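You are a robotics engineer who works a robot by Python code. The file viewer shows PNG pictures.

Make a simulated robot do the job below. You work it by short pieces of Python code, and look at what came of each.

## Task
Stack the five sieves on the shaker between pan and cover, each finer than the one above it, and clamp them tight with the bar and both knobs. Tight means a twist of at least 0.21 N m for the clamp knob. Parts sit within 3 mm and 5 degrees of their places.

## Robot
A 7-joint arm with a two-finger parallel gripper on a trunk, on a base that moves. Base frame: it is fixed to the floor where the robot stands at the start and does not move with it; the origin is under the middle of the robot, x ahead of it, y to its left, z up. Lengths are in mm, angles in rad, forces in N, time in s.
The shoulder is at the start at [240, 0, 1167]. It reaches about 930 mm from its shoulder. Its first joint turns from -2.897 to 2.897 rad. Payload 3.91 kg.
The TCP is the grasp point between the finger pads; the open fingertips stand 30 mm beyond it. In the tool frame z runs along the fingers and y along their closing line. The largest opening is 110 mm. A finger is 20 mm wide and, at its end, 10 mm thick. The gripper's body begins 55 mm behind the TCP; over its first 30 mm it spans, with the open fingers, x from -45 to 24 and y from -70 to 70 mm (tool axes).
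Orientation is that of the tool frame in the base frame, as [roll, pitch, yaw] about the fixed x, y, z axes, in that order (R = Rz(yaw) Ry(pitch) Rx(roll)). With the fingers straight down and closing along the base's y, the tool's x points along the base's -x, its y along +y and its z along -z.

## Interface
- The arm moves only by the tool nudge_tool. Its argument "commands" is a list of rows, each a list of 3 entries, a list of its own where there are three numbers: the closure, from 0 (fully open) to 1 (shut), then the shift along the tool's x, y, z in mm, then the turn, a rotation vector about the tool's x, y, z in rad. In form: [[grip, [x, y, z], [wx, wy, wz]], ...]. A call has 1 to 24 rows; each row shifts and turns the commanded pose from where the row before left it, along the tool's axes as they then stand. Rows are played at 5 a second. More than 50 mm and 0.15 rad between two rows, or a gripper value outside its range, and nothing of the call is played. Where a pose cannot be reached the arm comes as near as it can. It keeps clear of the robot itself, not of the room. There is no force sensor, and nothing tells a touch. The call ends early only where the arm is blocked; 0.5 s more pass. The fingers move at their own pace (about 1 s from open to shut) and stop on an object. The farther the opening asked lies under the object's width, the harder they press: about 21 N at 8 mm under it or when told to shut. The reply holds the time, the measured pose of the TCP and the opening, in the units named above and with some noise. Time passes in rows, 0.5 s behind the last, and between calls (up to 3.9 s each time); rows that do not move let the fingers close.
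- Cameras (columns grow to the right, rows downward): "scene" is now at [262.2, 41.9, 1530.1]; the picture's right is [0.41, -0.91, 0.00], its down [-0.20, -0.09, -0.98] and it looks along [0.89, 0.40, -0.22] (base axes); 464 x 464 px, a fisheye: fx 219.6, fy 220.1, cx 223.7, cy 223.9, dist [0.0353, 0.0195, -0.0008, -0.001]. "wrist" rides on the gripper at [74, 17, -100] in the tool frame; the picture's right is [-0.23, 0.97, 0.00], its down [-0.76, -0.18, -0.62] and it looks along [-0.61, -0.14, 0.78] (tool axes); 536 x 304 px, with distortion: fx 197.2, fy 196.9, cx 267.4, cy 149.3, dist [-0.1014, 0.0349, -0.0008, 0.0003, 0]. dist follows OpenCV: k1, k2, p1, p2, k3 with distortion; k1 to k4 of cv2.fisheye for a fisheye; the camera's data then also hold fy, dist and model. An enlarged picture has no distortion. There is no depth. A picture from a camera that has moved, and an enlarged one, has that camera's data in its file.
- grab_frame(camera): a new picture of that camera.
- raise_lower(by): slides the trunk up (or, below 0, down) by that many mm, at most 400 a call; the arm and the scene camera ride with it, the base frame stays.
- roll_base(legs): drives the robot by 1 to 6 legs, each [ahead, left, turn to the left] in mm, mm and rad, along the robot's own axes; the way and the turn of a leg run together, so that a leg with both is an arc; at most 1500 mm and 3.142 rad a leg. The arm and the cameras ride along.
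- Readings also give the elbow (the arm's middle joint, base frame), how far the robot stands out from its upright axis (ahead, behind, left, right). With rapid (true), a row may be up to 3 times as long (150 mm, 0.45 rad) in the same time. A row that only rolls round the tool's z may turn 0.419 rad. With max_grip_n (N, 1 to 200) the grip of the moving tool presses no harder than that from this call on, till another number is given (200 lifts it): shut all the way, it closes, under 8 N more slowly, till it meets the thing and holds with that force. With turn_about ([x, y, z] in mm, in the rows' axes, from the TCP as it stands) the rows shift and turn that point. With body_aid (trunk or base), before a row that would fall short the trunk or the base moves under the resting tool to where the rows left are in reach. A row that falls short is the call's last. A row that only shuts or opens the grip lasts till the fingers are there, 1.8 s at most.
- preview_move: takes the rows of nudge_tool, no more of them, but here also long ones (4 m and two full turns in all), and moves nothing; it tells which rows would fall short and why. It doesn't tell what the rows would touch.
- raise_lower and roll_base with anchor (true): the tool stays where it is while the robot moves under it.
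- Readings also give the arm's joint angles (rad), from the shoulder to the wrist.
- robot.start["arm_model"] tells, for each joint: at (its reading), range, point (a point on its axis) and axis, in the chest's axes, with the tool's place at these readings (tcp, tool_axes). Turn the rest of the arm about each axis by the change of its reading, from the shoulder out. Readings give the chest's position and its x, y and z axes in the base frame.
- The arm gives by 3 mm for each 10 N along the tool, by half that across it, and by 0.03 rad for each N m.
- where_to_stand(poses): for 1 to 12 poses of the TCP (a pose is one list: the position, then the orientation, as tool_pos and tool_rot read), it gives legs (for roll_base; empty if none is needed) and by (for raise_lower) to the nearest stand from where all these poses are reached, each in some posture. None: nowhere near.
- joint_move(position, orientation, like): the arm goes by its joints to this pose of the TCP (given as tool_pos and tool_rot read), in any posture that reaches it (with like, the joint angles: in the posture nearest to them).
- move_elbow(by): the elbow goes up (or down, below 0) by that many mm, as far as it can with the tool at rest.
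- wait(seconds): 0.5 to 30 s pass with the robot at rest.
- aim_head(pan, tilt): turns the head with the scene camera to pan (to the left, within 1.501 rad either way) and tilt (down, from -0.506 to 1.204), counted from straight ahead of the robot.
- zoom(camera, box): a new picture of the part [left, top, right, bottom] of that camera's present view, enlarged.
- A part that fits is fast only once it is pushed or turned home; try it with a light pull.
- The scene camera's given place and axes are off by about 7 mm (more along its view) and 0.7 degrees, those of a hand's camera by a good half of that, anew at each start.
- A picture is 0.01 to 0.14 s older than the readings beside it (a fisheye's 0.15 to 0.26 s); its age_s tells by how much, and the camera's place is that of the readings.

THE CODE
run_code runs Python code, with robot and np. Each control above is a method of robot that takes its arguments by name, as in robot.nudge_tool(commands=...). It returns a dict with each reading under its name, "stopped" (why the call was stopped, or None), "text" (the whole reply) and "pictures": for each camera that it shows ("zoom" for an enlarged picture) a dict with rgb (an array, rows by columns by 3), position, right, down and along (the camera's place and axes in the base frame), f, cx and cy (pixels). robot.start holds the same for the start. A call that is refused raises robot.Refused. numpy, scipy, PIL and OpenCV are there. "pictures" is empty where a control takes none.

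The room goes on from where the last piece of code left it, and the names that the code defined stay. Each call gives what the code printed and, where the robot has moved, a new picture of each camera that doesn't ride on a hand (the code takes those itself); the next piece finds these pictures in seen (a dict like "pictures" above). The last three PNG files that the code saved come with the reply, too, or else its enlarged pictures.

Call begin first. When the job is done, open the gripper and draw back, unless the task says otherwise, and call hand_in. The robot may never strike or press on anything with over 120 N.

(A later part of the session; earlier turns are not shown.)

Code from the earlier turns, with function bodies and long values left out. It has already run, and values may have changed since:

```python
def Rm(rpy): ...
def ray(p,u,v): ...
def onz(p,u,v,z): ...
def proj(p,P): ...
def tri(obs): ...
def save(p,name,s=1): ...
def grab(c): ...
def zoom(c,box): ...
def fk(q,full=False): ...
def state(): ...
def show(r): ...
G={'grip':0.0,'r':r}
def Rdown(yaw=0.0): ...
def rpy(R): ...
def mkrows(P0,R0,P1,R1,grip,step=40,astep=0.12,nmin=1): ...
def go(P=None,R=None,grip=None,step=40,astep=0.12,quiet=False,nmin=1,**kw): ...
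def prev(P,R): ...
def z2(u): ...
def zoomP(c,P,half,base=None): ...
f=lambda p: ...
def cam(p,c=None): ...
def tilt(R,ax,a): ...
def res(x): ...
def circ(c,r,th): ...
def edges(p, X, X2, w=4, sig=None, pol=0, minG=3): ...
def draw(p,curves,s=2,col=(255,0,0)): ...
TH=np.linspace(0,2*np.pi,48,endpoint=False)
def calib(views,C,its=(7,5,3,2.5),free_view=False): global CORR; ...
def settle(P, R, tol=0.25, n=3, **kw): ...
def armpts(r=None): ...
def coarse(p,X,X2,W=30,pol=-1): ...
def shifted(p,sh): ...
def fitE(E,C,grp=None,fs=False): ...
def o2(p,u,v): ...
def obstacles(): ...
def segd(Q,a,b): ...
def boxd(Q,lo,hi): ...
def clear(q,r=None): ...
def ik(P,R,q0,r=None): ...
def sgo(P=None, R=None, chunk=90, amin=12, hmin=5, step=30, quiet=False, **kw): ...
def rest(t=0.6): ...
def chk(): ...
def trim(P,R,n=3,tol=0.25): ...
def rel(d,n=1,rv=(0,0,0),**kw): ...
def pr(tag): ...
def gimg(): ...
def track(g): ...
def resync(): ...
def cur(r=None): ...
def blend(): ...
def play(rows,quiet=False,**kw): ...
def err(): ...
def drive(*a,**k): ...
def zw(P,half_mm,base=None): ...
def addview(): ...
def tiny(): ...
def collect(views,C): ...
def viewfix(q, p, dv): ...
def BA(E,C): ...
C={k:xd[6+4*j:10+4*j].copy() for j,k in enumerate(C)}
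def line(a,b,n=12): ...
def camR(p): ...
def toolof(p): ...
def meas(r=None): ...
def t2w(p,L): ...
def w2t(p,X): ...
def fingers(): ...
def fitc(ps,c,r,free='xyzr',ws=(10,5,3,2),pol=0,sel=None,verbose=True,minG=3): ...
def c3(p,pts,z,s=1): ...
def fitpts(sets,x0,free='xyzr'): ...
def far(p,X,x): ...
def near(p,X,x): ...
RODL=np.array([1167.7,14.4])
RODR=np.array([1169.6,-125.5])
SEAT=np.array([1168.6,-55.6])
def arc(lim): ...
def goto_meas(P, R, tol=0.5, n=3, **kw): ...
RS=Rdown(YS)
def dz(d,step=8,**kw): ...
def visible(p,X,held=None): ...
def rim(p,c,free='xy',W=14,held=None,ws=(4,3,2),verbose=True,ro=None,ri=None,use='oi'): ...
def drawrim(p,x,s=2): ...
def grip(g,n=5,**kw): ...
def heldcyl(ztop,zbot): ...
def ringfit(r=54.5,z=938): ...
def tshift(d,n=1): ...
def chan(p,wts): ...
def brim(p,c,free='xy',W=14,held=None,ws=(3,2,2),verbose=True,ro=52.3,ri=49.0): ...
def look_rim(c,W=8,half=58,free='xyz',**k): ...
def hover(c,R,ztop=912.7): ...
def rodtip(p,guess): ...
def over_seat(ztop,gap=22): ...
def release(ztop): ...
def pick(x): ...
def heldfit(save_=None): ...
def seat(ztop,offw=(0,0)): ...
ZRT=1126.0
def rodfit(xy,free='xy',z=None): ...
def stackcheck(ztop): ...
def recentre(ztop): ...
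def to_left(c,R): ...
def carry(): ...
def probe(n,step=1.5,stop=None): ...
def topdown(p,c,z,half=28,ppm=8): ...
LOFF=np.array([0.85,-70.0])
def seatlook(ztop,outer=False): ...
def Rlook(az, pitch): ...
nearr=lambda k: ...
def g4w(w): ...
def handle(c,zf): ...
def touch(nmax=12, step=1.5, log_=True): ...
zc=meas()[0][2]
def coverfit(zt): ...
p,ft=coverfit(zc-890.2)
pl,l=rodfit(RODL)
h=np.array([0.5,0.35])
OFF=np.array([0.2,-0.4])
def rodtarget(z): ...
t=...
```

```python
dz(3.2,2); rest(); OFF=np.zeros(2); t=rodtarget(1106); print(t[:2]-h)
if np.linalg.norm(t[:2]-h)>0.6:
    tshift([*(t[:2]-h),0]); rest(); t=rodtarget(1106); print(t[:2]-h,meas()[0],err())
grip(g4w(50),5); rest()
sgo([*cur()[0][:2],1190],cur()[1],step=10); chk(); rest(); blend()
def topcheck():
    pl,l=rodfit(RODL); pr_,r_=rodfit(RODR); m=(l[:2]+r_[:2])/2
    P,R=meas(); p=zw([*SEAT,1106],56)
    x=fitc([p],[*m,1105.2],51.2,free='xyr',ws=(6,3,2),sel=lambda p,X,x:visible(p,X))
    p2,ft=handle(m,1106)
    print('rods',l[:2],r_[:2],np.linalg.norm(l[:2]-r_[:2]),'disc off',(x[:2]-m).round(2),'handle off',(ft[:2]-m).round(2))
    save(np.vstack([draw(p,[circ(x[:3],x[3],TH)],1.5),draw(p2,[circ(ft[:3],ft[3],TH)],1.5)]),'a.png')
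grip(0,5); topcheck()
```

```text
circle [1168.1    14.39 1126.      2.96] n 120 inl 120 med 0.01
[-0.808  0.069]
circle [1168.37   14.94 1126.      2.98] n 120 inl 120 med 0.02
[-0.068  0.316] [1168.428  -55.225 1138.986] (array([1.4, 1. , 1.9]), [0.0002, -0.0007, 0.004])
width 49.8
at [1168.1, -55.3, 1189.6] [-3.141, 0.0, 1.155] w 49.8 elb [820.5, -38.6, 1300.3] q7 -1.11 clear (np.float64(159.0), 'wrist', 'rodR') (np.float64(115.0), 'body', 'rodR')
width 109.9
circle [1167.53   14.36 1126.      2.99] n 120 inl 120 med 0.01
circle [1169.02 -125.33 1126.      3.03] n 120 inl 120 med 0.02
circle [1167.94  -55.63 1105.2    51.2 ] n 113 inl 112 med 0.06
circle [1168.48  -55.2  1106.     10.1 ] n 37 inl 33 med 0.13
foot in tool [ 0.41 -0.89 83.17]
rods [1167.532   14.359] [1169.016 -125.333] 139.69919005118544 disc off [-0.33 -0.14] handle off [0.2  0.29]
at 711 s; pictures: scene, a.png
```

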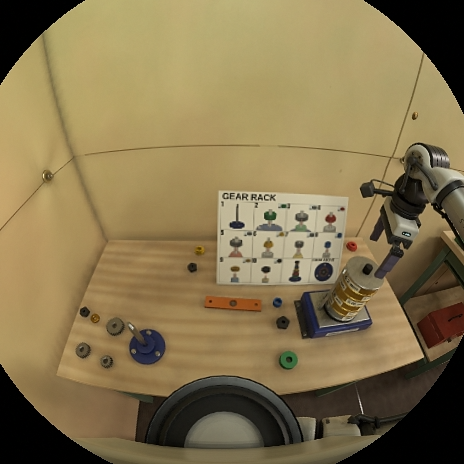

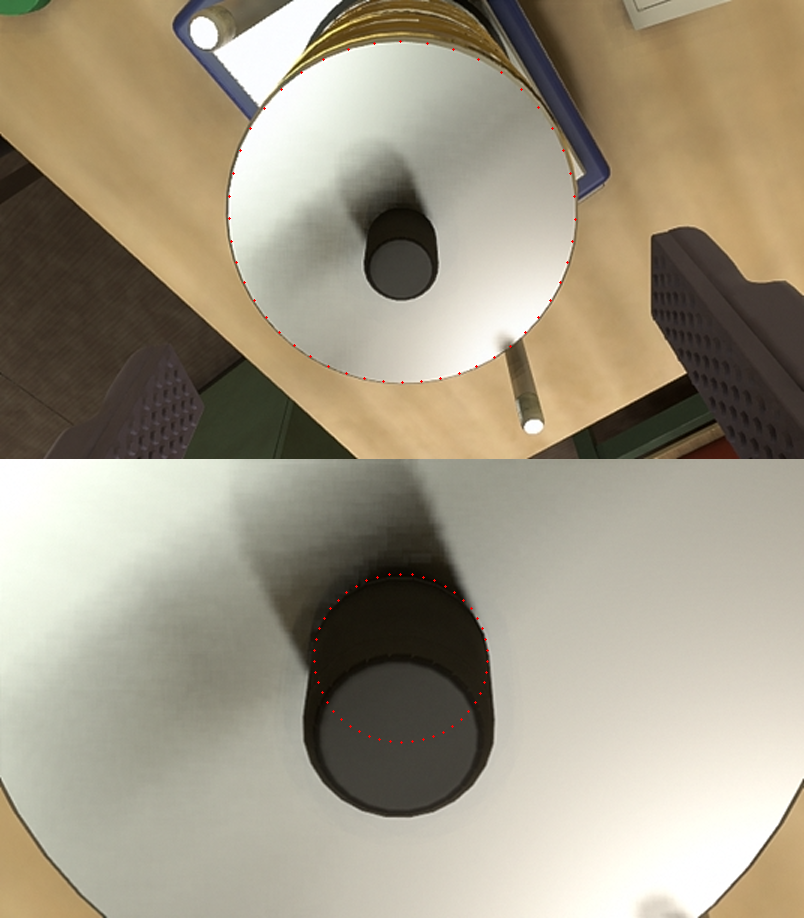

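```python
RB=Rdown(np.radians(-95.5))
sgo([1200,200,1190],RB); chk(); grip(g4w(64),4)
sgo([1228,260,1040],RB); chk(); rest(); blend()
sgo([1228,260,950],RB,step=15); chk(); rest(); blend()
def holefit(c,r,W=25,held=None):
    p=zw(c,r+7); X=circ(c,r,TH); X2=circ(c,r,TH+.01); q=cam(p)
    pr_=chan(p,[1,0,-1]); m=visible(p,X)
    sh,sc=coarse(pr_,X[m],X2[m],W=W,pol=-1); c=onz(q,*(proj(q,c)[0]+sh),c[2])
    x=fitc([pr_],c,r,free='xyr',ws=(4,3,2),pol=-1,sel=lambda p,X,x:visible(p,X)); return p,x
def barfit(cC,cL,W=30):
    pc,xc=holefit(np.array(cC,float),11.8,W); pl,xl=holefit(np.array(cL,float),4.6,W)
    tc,tl=w2t(pc,xc[:3]),w2t(pl,xl[:3]); d=tl-tc
    print('centre',tc.round(2),'L',tl.round(2),'dist',np.linalg.norm(d).round(2),'angle',np.arctan2(d[1],d[0]).round(4))
    save(np.hstack([draw(pc,[circ(xc[:3],xc[3],TH)],1.4)[:420],draw(pl,[circ(xl[:3],xl[3],TH)],1.4)[:420]]),'b.png'); return xc,xl,tc,tl
xc,xl,tc,tl=barfit(C['barC'][:3],C['barL'][:3])
save(grab('wrist'),'a.png',2)
```

```text
at [1200.5, 200.8, 1189.5] [3.139, 0.006, 1.476] w 109.9 elb [932.7, -30.0, 1311.6] q7 -0.67 clear (np.float64(151.0), 'wrist', 'rodL') (np.float64(116.0), 'body', 'rodL')
width 63.6
at [1227.9, 261.6, 1041.3] [3.141, 0.006, 1.476] w 63.6 elb [1008.5, -26.2, 1264.4] q7 -0.459 clear (np.float64(92.0), 'link4', 'rodL') (np.float64(97.0), 'body', 'card')
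at [1227.4, 259.9, 949.3] [3.139, 0.004, 1.476] w 63.6 elb [1020.6, -26.6, 1222.1] q7 -0.421 clear (np.float64(36.0), 'link4', 'rodL') (np.float64(53.0), 'body', 'card')
circle [1228.78  260.58  888.75   11.88] n 120 inl 120 med 0.03
circle [1235.51  330.36  888.78    4.75] n 102 inl 102 med 0.01
centre [ 0.2   0.62 61.98] L [70.3   0.59 61.75] dist 70.1 angle -0.0004
at 721 s; pictures: scene, b.png, a.png
```

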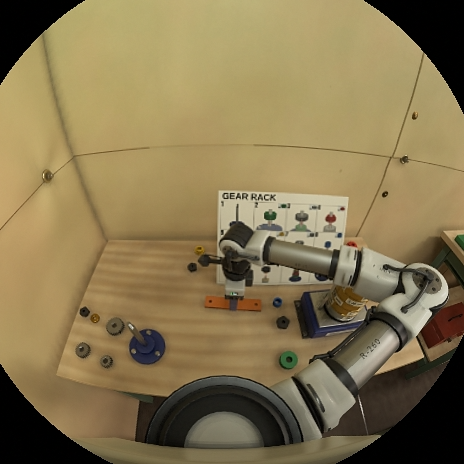

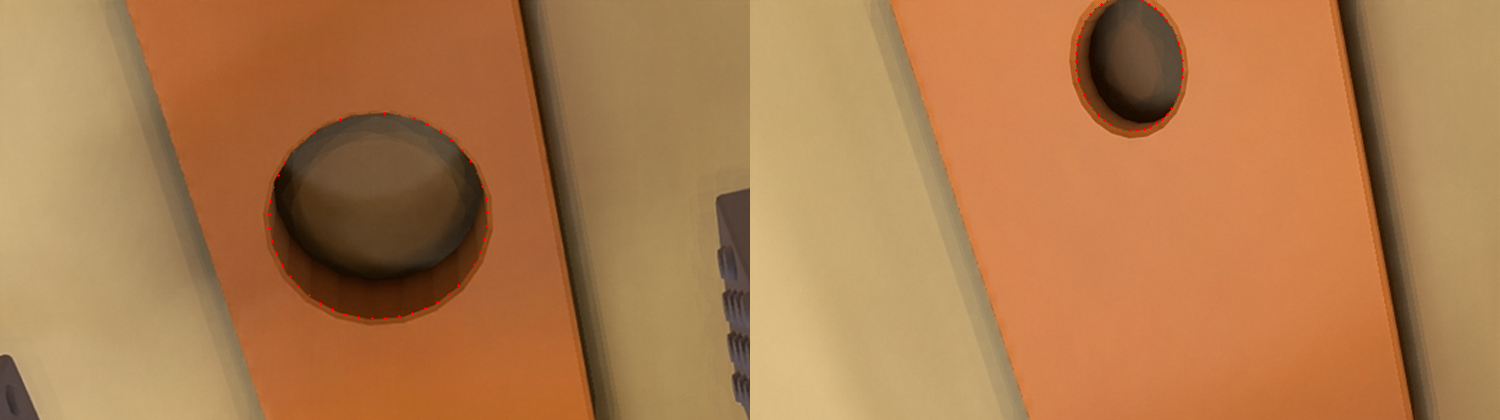

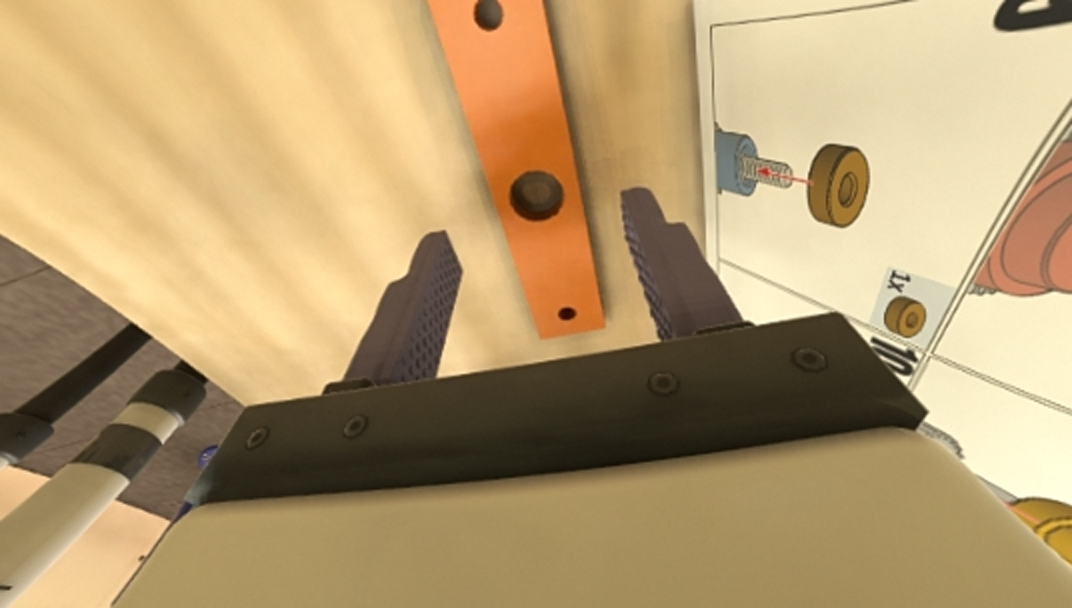

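```python
G['r']=robot.move_elbow(by=60); rest(); print(G['r']['elbow'],clear(G['r']['joint angles']),err())
Pc,Rc=cur(); sgo(Pc+Rc@[2.0,0.4,33],Rc,step=8); chk(); rest()
touch(6); zt=meas()[0][2]; lag=zt-cur()[0][2]
dz(lag+1.6,2); rest(); print(meas()[0],err(),clear(G['r']['joint angles']))
xc,xl,tc,tl=barfit(xc[:3],xl[:3])
grip(1.0,6); rest()
xc,xl,tc,tl=barfit(xc[:3],xl[:3])
dz(25,5); chk(); rest(); blend(); P,R=meas(); print(G['r']['gripper_width'])
xc,xl,tc,tl=barfit(P+R@tc,P+R@tl)
save(grab('wrist'),'a.png',2)
```

```text
[1021.5, -12.2, 1280.0] ((np.float64(70.0), 'link4', 'rodL'), (np.float64(53.0), 'body', 'card')) (array([0.1, 0.5, 0.6]), [-0.0023, -0.0019, -0.0004])
at [1227.9, 263.1, 916.6] [3.139, 0.004, 1.476] w 63.6 elb [1039.6, -13.4, 1261.9] q7 -0.403 clear (np.float64(46.0), 'link4', 'rodL') (np.float64(36.0), 'body', 'card')
[918.3, 915.2, 913.7, 913.4, 910.5, 909.6, 909.7] [1229.728  261.567  909.668] (array([ 1.1, -0.5,  1.5]), [-0.0022, 0.0011, -0.0006])
[1230.794  262.146  911.599] (array([2.2, 0.1, 0.3]), [-0.0002, -0.0, 0.0002]) ((np.float64(41.0), 'link4', 'rodL'), (np.float64(32.0), 'body', 'card'))
circle [1229.11  260.07  888.75   11.87] n 120 inl 120 med 0.03
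circle [1235.82  329.77  888.78    4.75] n 120 inl 120 med 0.01
centre [-2.22 -1.48 22.85] L [67.81 -1.48 22.78] dist 70.03 angle 0.0001
width 37.5
circle [1230.89  259.93  888.75   11.87] n 120 inl 120 med 0.03
circle [1237.5   329.62  888.78    4.75] n 120 inl 120 med 0.01
centre [-2.19  0.29 22.77] L [67.82  0.2  22.69] dist 70.01 angle -0.0013
37.5
circle [1228.04  259.77  914.53   11.87] n 75 inl 75 med 0.04
circle [1234.71  329.47  914.51    4.75] n 120 inl 120 med 0.01
centre [-2.2   0.28 22.77] L [67.82  0.2  22.69] dist 70.02 angle -0.0012
at 736 s; pictures: scene, b.png, a.png
```

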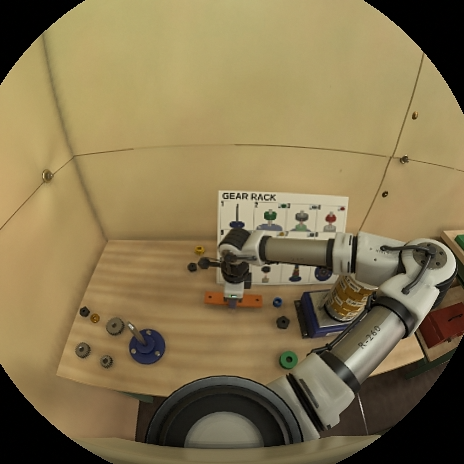

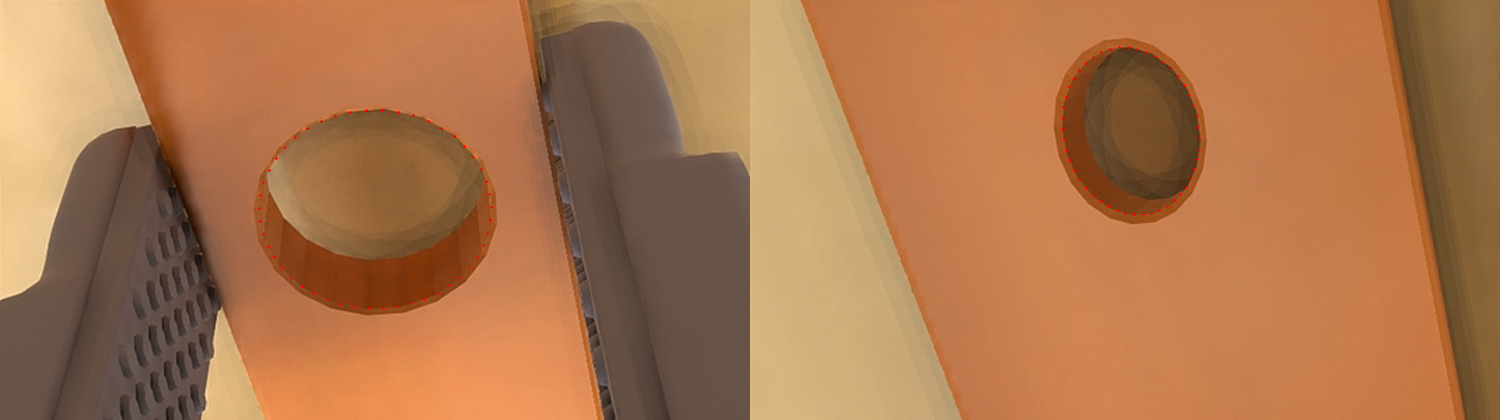

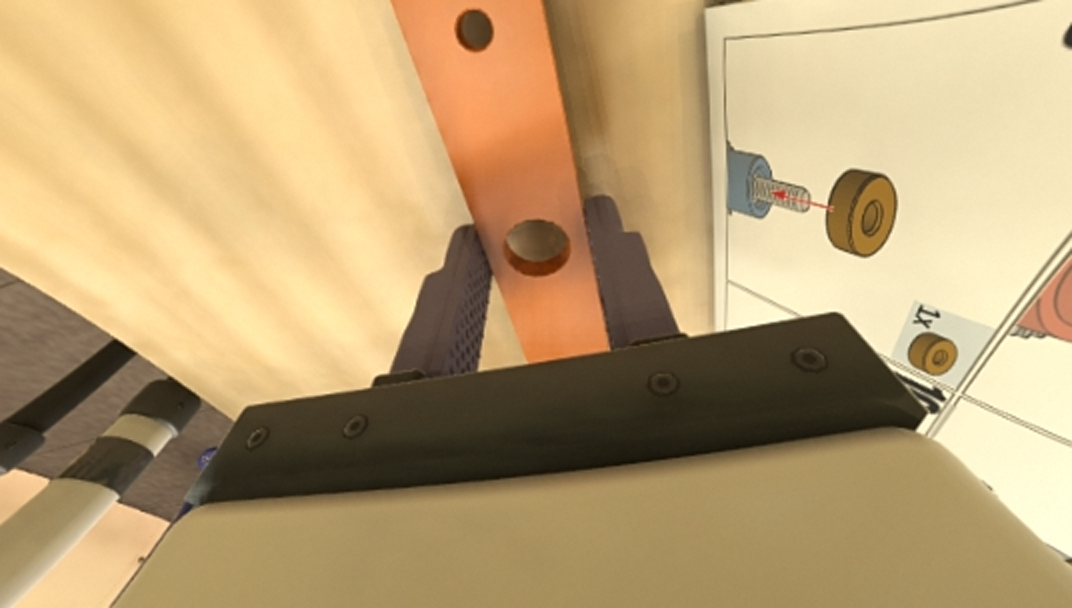

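```python
BC,BL=tc.copy(),tl.copy()
sgo([1225,260,1205],cur()[1],step=20); chk()
RB2=Rdown(-np.pi/2+0.0112-0.0012)
sgo([1098,-54,1215],RB2,step=20); chk(); rest(); blend()
pl,l=rodfit(RODL); pr_,r_=rodfit(RODR); a,b=w2t(pl,l[:3]),w2t(pr_,r_[:3]); d=a-b
print(a,b,'angle in tool',np.arctan2(d[1],d[0]),'world',np.arctan2(l[1]-r_[1],l[0]-r_[0])-np.pi/2,err())
save(np.hstack([draw(pl,[circ(l[:3],l[3],TH)],1.4)[:420],draw(pr_,[circ(r_[:3],r_[3],TH)],1.4)[:420]]),'b.png'); save(grab('wrist'),'a.png',2)
P,R=meas(); xc,xl,tc,tl=barfit(P+R@BC,P+R@BL,W=10)
save(np.hstack([draw(pl,[circ(l[:3],l[3],TH)],1.4)[:420],draw(pr_,[circ(r_[:3],r_[3],TH)],1.4)[:420]]),'c.png')
```

```text
at [1223.7, 259.3, 1206.3] [-3.141, 0.003, 1.476] w 37.5 elb [992.9, -6.5, 1327.0] q7 -0.541 clear (np.float64(95.0), 'link4', 'rodL') (np.float64(90.0), 'body', 'card')
at [1098.8, -54.6, 1215.5] [-3.14, 0.0, 1.574] w 37.5 elb [759.1, -24.6, 1296.6] q7 -1.566 clear (np.float64(174.0), 'wrist', 'rodL') (np.float64(137.0), 'body', 'rodL')
Traceback (most recent call last):
  File "code80", line 6, in <module>
    pl,l=rodfit(RODL); pr_,r_=rodfit(RODR); a,b=w2t(pl,l[:3]),w2t(pr_,r_[:3]); d=a-b
         ~~~~~~^^^^^^
  File "code57", line 8, in rodfit
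    x=fitc([pb],c,2.85,free='xyr',ws=(4,3,2),pol=1); return p,x
  File "code34", line 14, in fitc
    s=least_squares(res,x[idx],loss='cauchy',f_scale=0.25); x[idx]=s.x
  File "code34", line 13, in res
    return np.concatenate([((proj(q,circ(z[:3],z[3],th))-e)*n).sum(1)*((z[:3]-q['position'])@q['along'])/q['f'] for q,th,e,n in E if len(th)])
           ~~~~~~~~~~~~~~^^^^^^^^^^^^^^^^^^^^^^^^^^^^^^^^^^^^^^^^^^^^^^^^^^^^^^^^^^^^^^^^^^^^^^^^^^^^^^^^^^^^^^^^^^^^^^^^^^^^^^^^^^^^^^^^^^^^^
ValueError: need at least one array to concatenate
at 747 s; pictures: scene, 1980_zoom.png
```

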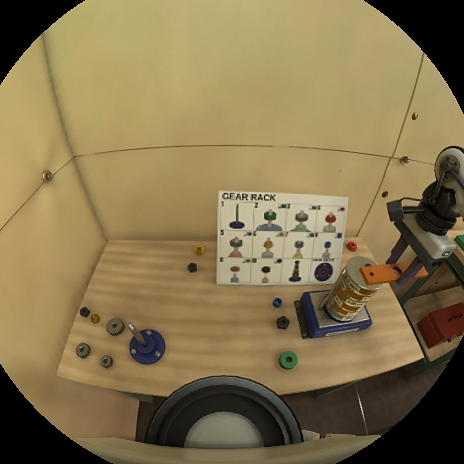

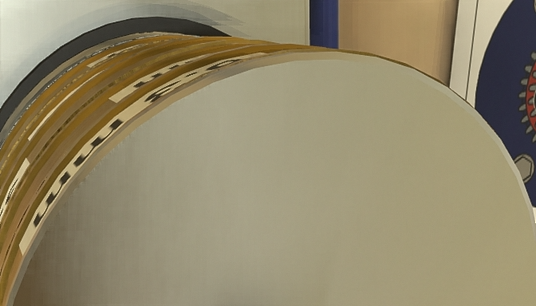

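```python
sgo([1098,-26,1215],RB2,step=20); chk(); rest(); blend()
save(grab('wrist'),'a.png',2)
P,R=meas(); xc,xl,tc,tl=barfit(P+R@BC,P+R@BL,W=10)
pl,l=rodfit(RODL); pr_,r_=rodfit(RODR); a,b=w2t(pl,l[:3]),w2t(pr_,r_[:3]); d=a-b
print(a,b,'angle in tool',np.arctan2(d[1],d[0]),'world',np.arctan2(l[1]-r_[1],l[0]-r_[0])-np.pi/2,err())
save(np.hstack([draw(pl,[circ(l[:3],l[3],TH)],1.4)[:420],draw(pr_,[circ(r_[:3],r_[3],TH)],1.4)[:420]]),'c.png')
```

```text
at [1097.2, -26.7, 1215.2] [3.141, 0.001, 1.582] w 37.5 elb [756.0, -22.8, 1302.1] q7 -1.51 clear (np.float64(189.0), 'wrist', 'rodL') (np.float64(141.0), 'body', 'rodL')
circle [1099.41  -28.96 1191.88   11.89] n 91 inl 91 med 0.03
circle [1098.4    41.03 1191.96    4.76] n 120 inl 120 med 0.01
centre [-2.18  0.3  22.77] L [67.82  0.22 22.69] dist 69.99 angle -0.0011
circle [1168.8    15.05 1126.      3.07] n 106 inl 104 med 0.06
circle [1170.27 -124.8  1126.      2.97] n 120 inl 120 med 0.01
[40.91  70.254 88.67 ] [-98.954  69.863  88.656] angle in tool 0.0027923219842008605 world 0.01046981384749257 (array([ 0.9, -0.7, -0.3]), [0.0001, -0.0002, 0.0027])
at 748 s; pictures: scene, a.png, b.png, c.png
```

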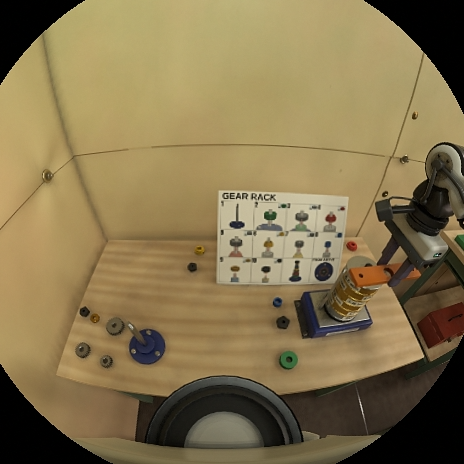

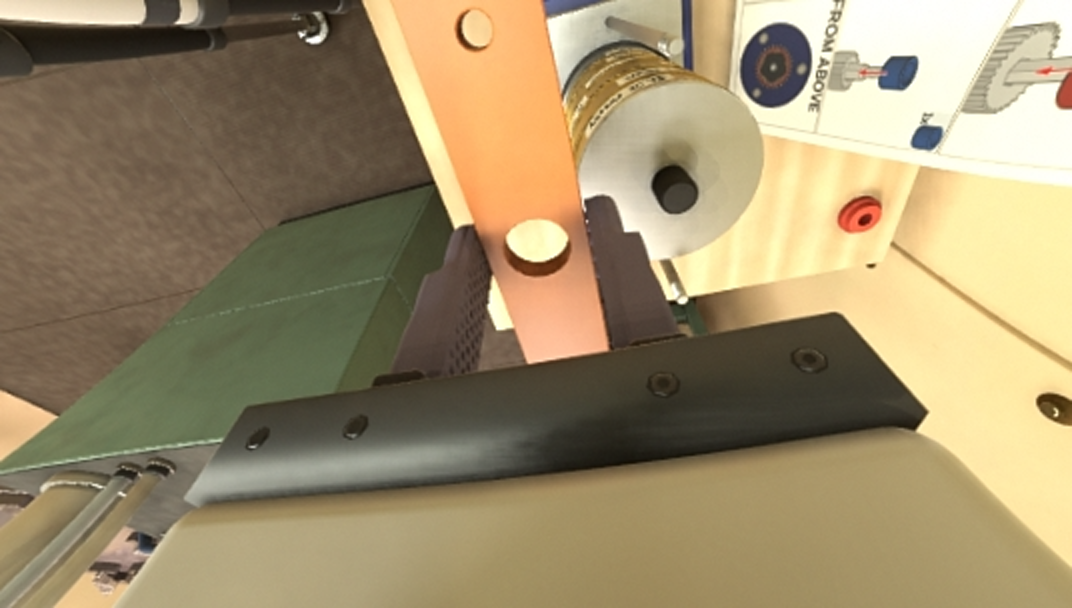

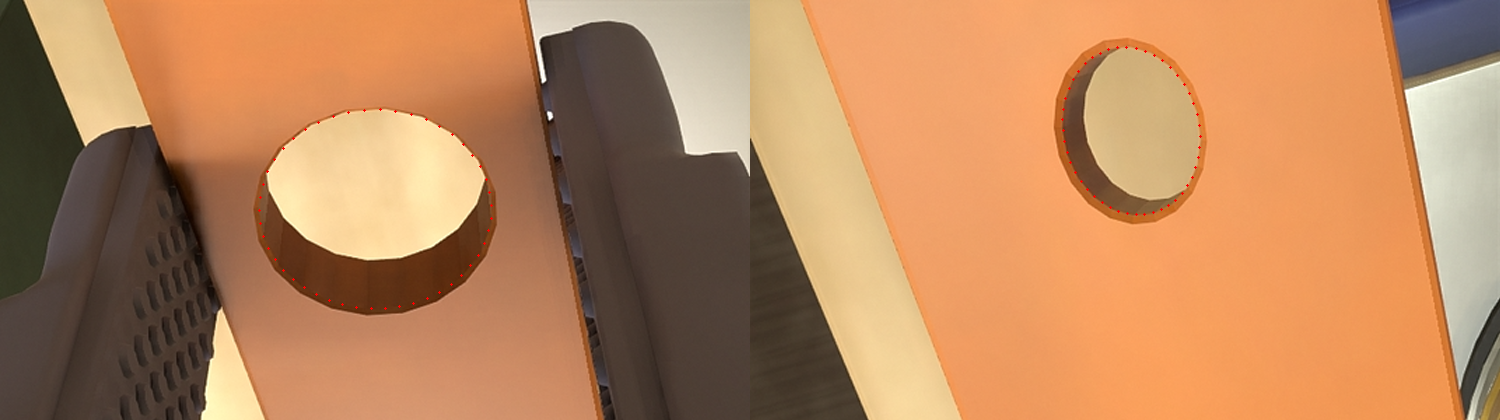

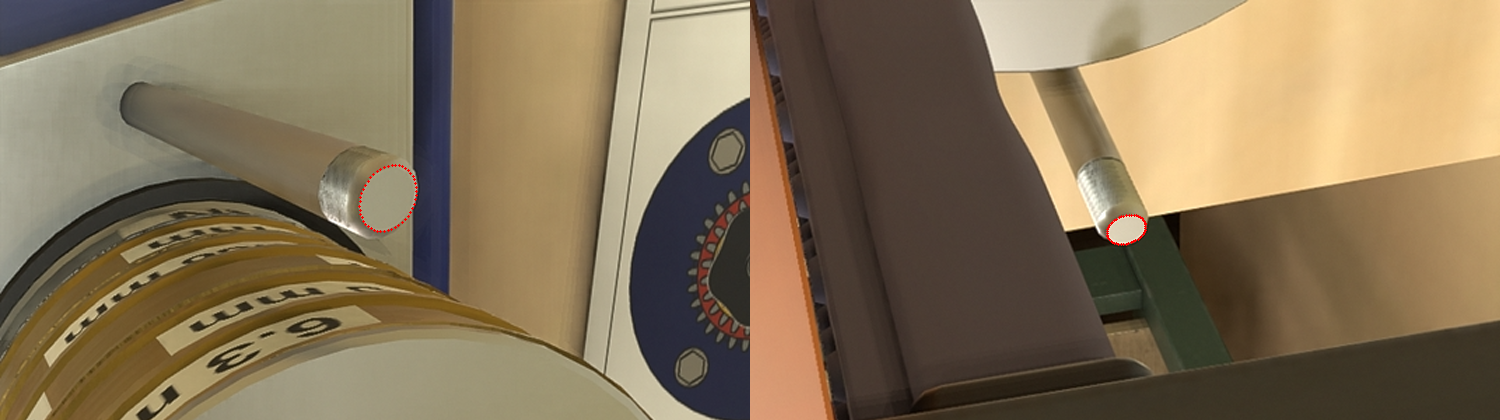

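```python
RB2=Rdown(-np.pi/2+0.0098); BL=tl.copy(); BC=tc.copy()
Pt=np.r_[1168.2,14.7,0]-RB2@[BL[0],BL[1],0]; Pt[2]=1190
sgo(Pt,RB2,step=15); chk(); rest(); blend(); Pt[2]=1163
sgo(Pt,RB2,step=8); chk(); print(goto_meas(Pt,RB2,tol=0.6))
def through(p,X,x=None,r=4.45):
    L=w2t(p,X); o=w2t(p,cam(p)['position']); ok=np.ones(len(L),bool)
    for zz in (22.7,30.4):
        S=o+(L-o)*((zz-o[2])/(L[:,2]-o[2]))[:,None]; ok&=(np.hypot(*(S[:,:2]-BL[:2]).T)<r)|(L[:,2]<zz)
    return ok
def sight():
    P,R=meas(); c=P+R@[BL[0],BL[1],0]; c[2]=ZRT; p=zw(c,9)
    pb=chan(p,[0,0.3,0.7])
    try: x=fitc([pb],c,3.0,free='xy',ws=(14,8,4,2),pol=1,sel=through)
    except ValueError: x=np.r_[c,3.0]; print('no fit')
    t=w2t(p,x[:3]); yaw=np.arctan2(R[1,0],R[0,0])-np.pi/2+0.0011-0.0109
    print('rod - hole',(t[:2]-BL[:2]).round(2),'gap',(t[2]-30.7).round(1),'yaw err',round(yaw,4),'tilt',R[:2,2].round(4))
    save(draw(p,[circ(x[:3],3,TH)],2),'b.png'); return t[:2]-BL[:2],yaw
e,yw=sight()
p=zw([*SEAT,1130],22); save(p,'c.png',2); save(zoomP('scene',[*SEAT,1125],32),'a.png',2)
```

```text
at [1170.2, -54.3, 1189.3] [-3.14, -0.001, 1.582] w 37.5 elb [820.8, -40.8, 1296.8] q7 -1.529 clear (np.float64(161.0), 'wrist', 'rodL') (np.float64(118.0), 'body', 'rodR')
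at [1167.8, -53.4, 1162.6] [-3.14, -0.001, 1.582] w 37.5 elb [813.9, -44.5, 1286.3] q7 -1.517 clear (np.float64(136.0), 'wrist', 'rodL') (np.float64(92.0), 'body', 'rodR')
(array([-0.31,  0.33,  0.16]), [-0.0067, 0.0004, -0.0017])
circle [1167.92   14.62 1126.      3.  ] n 107 inl 107 med 0.05
rod - hole [-0.15 -0.07] gap 6.0 yaw err -0.0017 tilt [-0.    -0.007]
at 755 s; pictures: scene, b.png, c.png, a.png
```

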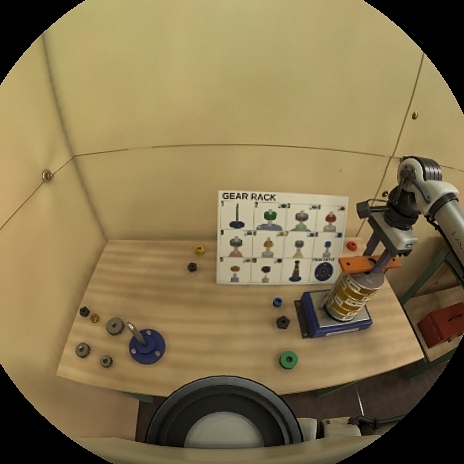

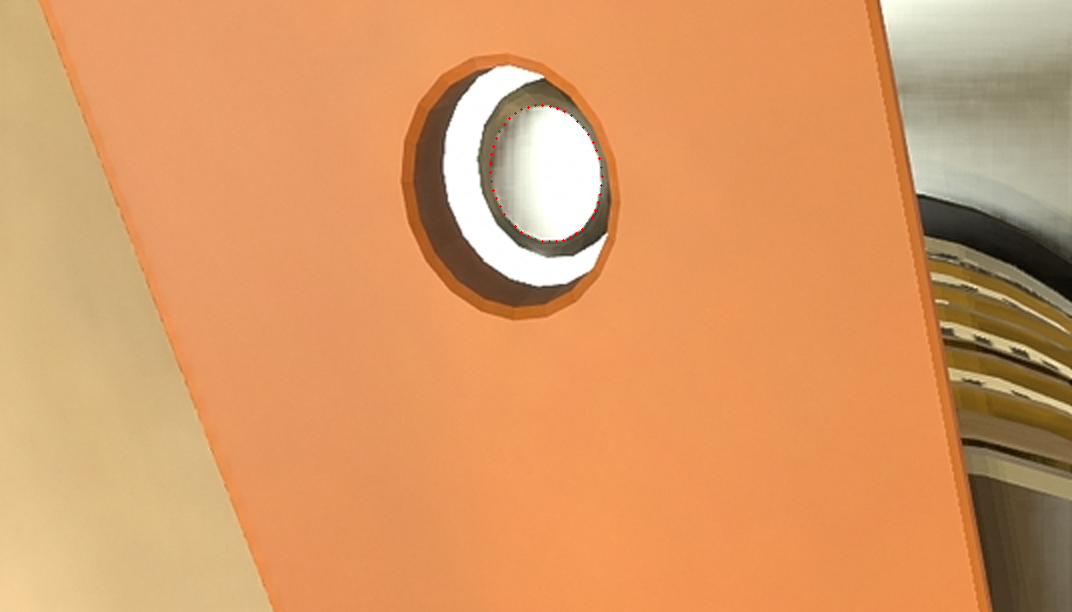

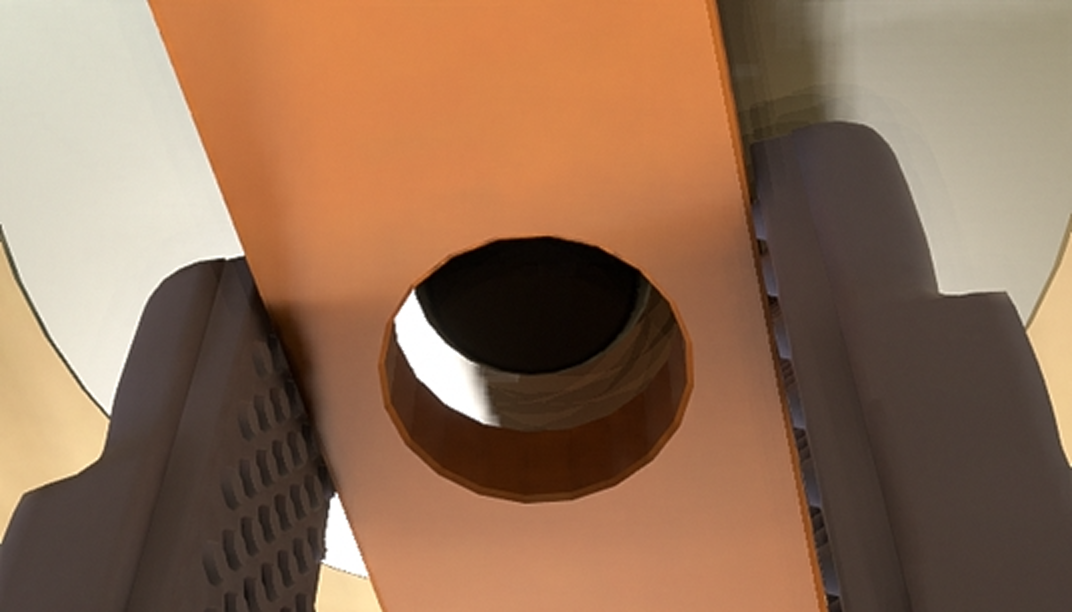

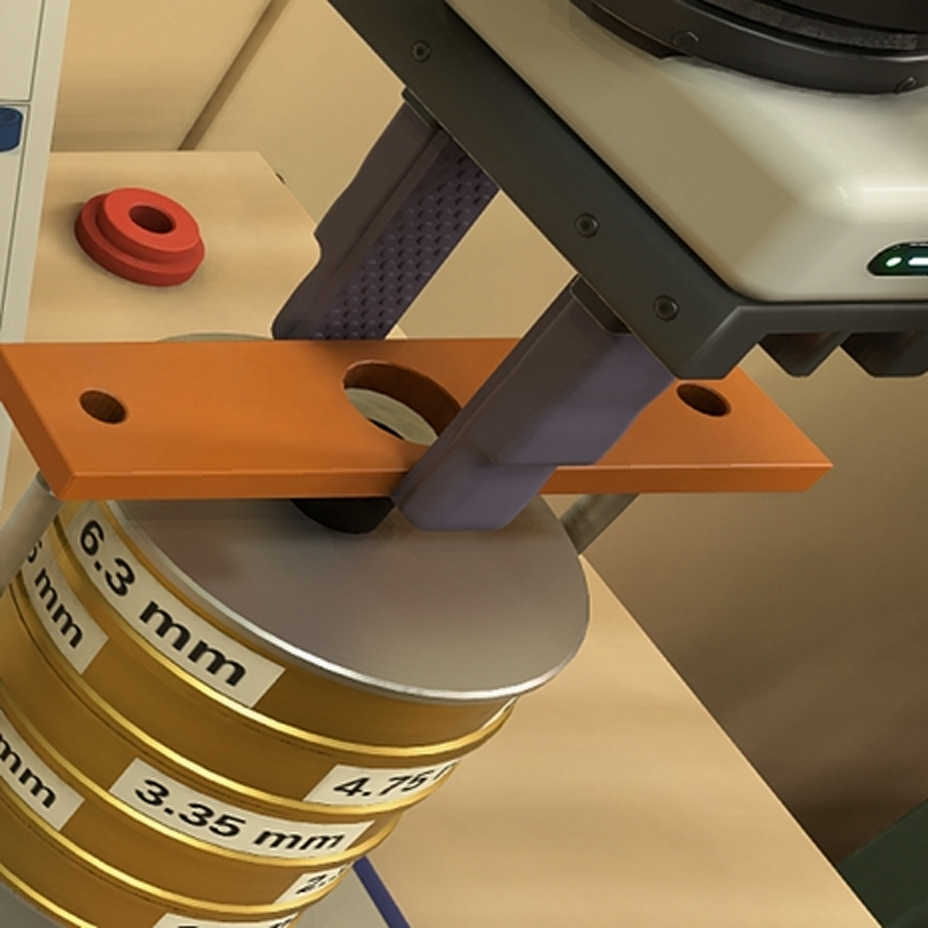

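```python
blend(); dz(-3.5,2); rest(); e,yw=sight()
if np.linalg.norm(e)>0.7: tshift([*e,0]); rest(); e,yw=sight()
assert np.linalg.norm(e)<1.0 and abs(yw)<0.006
touch(22)
p=zw(meas()[0]+meas()[1]@[40,0,22],42); save(p,'b.png',2); save(zoomP('scene',[*SEAT,1115],32),'a.png',2)
```

```text
circle [1168.45   15.15 1126.      3.  ] n 87 inl 87 med 0.02
rod - hole [-0.05  0.73] gap 2.7 yaw err -0.0019 tilt [-0.    -0.003]
circle [1168.96   15.31 1126.      3.  ] n 120 inl 120 med 0.03
rod - hole [-0.99 -0.28] gap 1.7 yaw err 0.0001 tilt [-0.    -0.004]
Traceback (most recent call last):
  File "code83", line 4, in <module>
    assert np.linalg.norm(e)<1.0 and abs(yw)<0.006
           ^^^^^^^^^^^^^^^^^^^^^^^^^^^^^^^^^^^^^^^
AssertionError
at 757 s; pictures: scene, b.png
```

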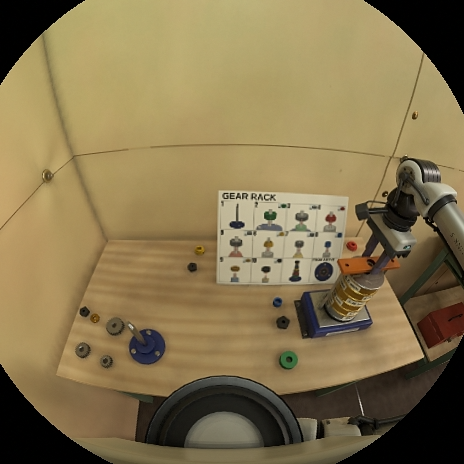

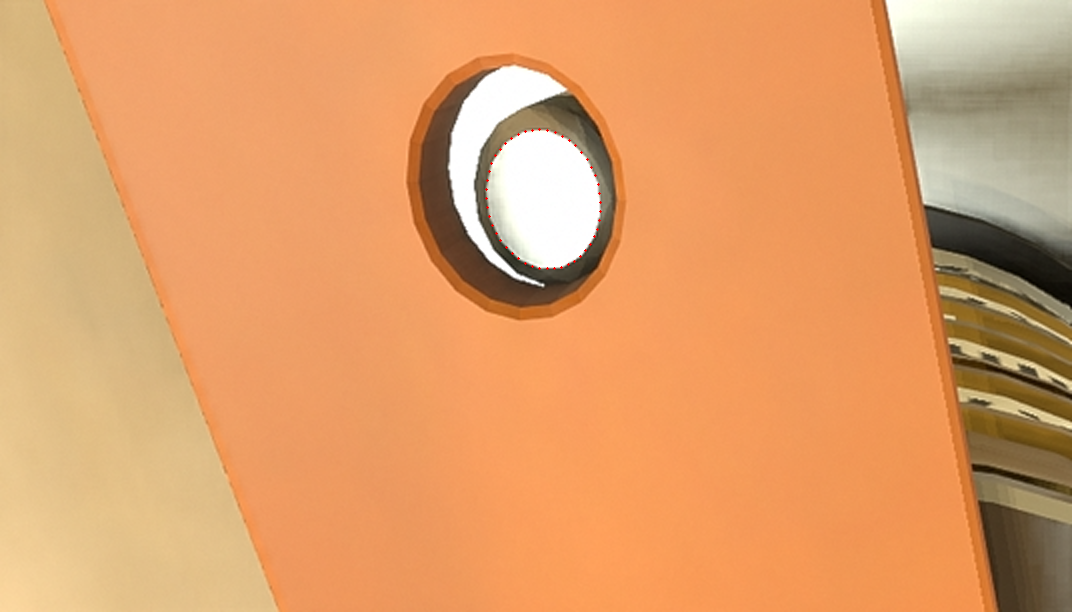

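```python
tshift([-0.4,-0.1,1.5]); rest(); e,yw=sight()
touch(20)
p=zw(meas()[0]+meas()[1]@[40,0,22],42); save(p,'b.png',2); save(zoomP('scene',[*SEAT,1115],32),'a.png',2)
```

```text
circle [1168.43   13.61 1126.      3.  ] n 120 inl 120 med 0.04
rod - hole [-0.31 -0.42] gap -0.1 yaw err 0.0006 tilt [-0.002 -0.006]
[1157.0, 1157.6, 1155.5, 1153.5, 1152.2, 1150.4, 1148.6, 1147.2, 1146.7, 1144.4, 1143.3, 1142.3, 1139.5, 1138.9, 1137.6, 1137.5, 1137.5] [1168.935  -51.665 1137.548] (array([0.7, 1.3, 3.2]), [-0.0016, 0.0023, -0.0022])
at 775 s; pictures: scene, b.png, a.png
```

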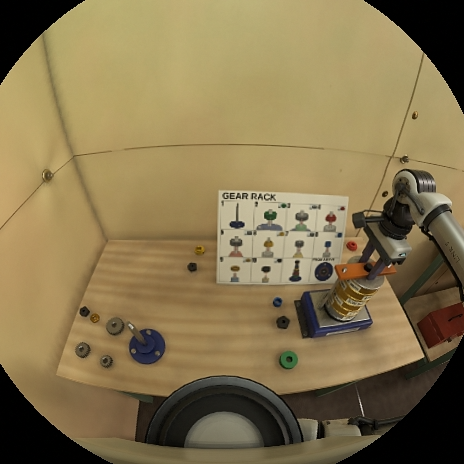

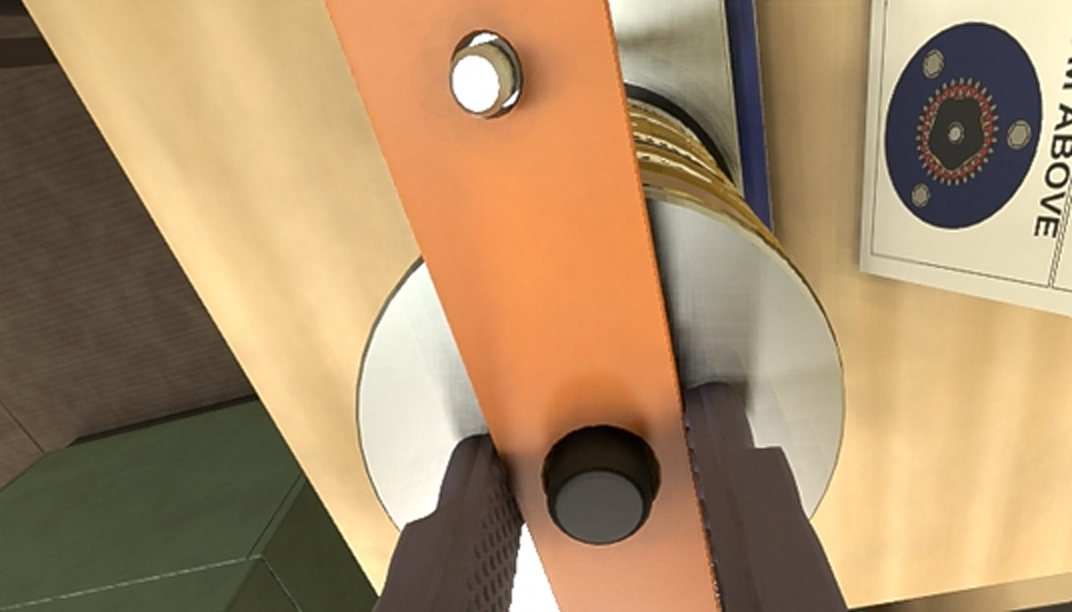

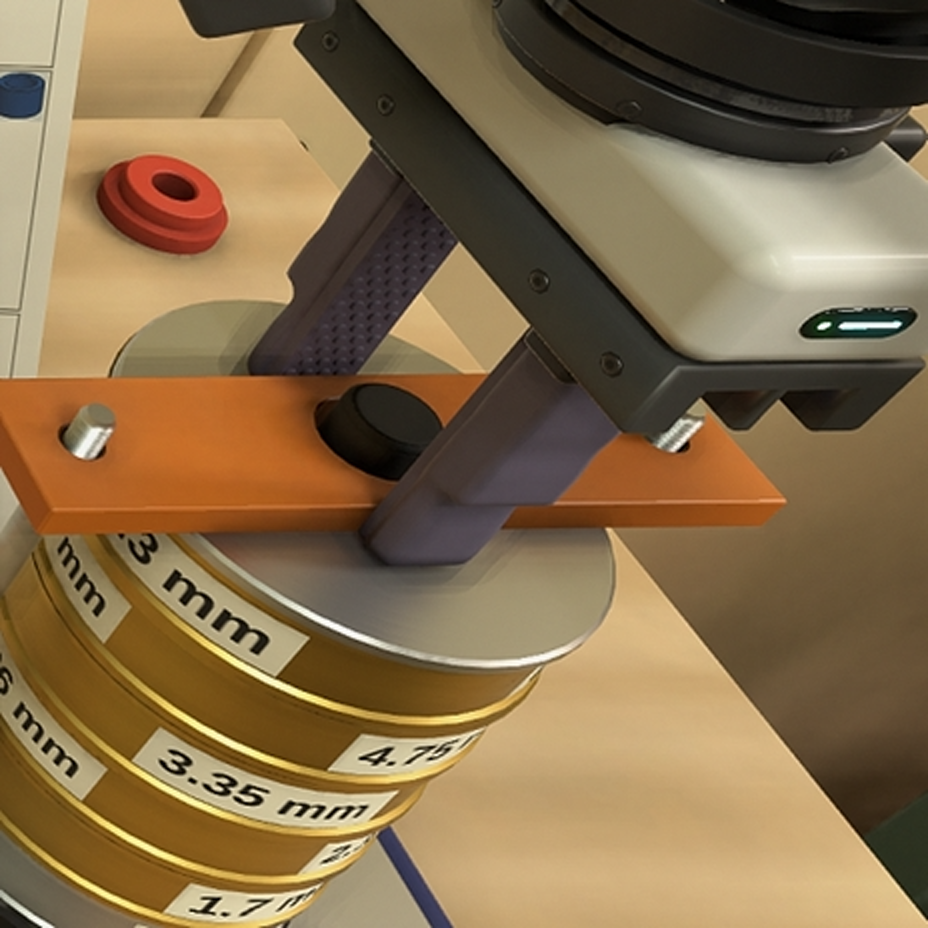

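```python
dz(3,2); rest(); grip(g4w(56),5); rest()
sgo([*cur()[0][:2],1200],cur()[1],step=10); chk(); rest(); blend()
save(zoomP('scene',[*SEAT,1115],32),'c.png',1.5)
RK=Rdown(np.radians(-102.5))
sgo([1230,250,1200],RK,quiet=True); chk(); sgo([1340,420,1190],RK,quiet=True); chk(); sgo([1366,400,1020],RK); chk(); rest(); blend()
sgo([1366,395,965],RK,step=12); chk(); rest(); blend()
p=zw([1366,394,900],24); save(topdown(p,[1366,394],900.2,ppm=12),'a.png'); save(grab('wrist'),'b.png',2)
```

```text
width 55.7
at [1167.2, -53.5, 1200.0] [3.14, 0.005, 1.579] w 55.7 elb [819.7, -38.5, 1304.0] q7 -1.529 clear (np.float64(168.0), 'wrist', 'rodL') (np.float64(128.0), 'body', 'rodR')
at [1364.7, 401.7, 1020.1] [-3.139, 0.006, 1.358] w 55.7 elb [1164.1, 103.0, 1244.0] q7 -0.278 clear (np.float64(63.0), 'wrist', 'card') (np.float64(25.0), 'body', 'card')
at [1363.9, 397.5, 963.1] [-3.139, 0.006, 1.358] w 55.7 elb [1170.3, 99.1, 1218.0] q7 -0.269 clear (np.float64(44.0), 'wrist', 'card') (np.float64(24.0), 'body', 'card')
at 793 s; pictures: scene, c.png, a.png, b.png
```

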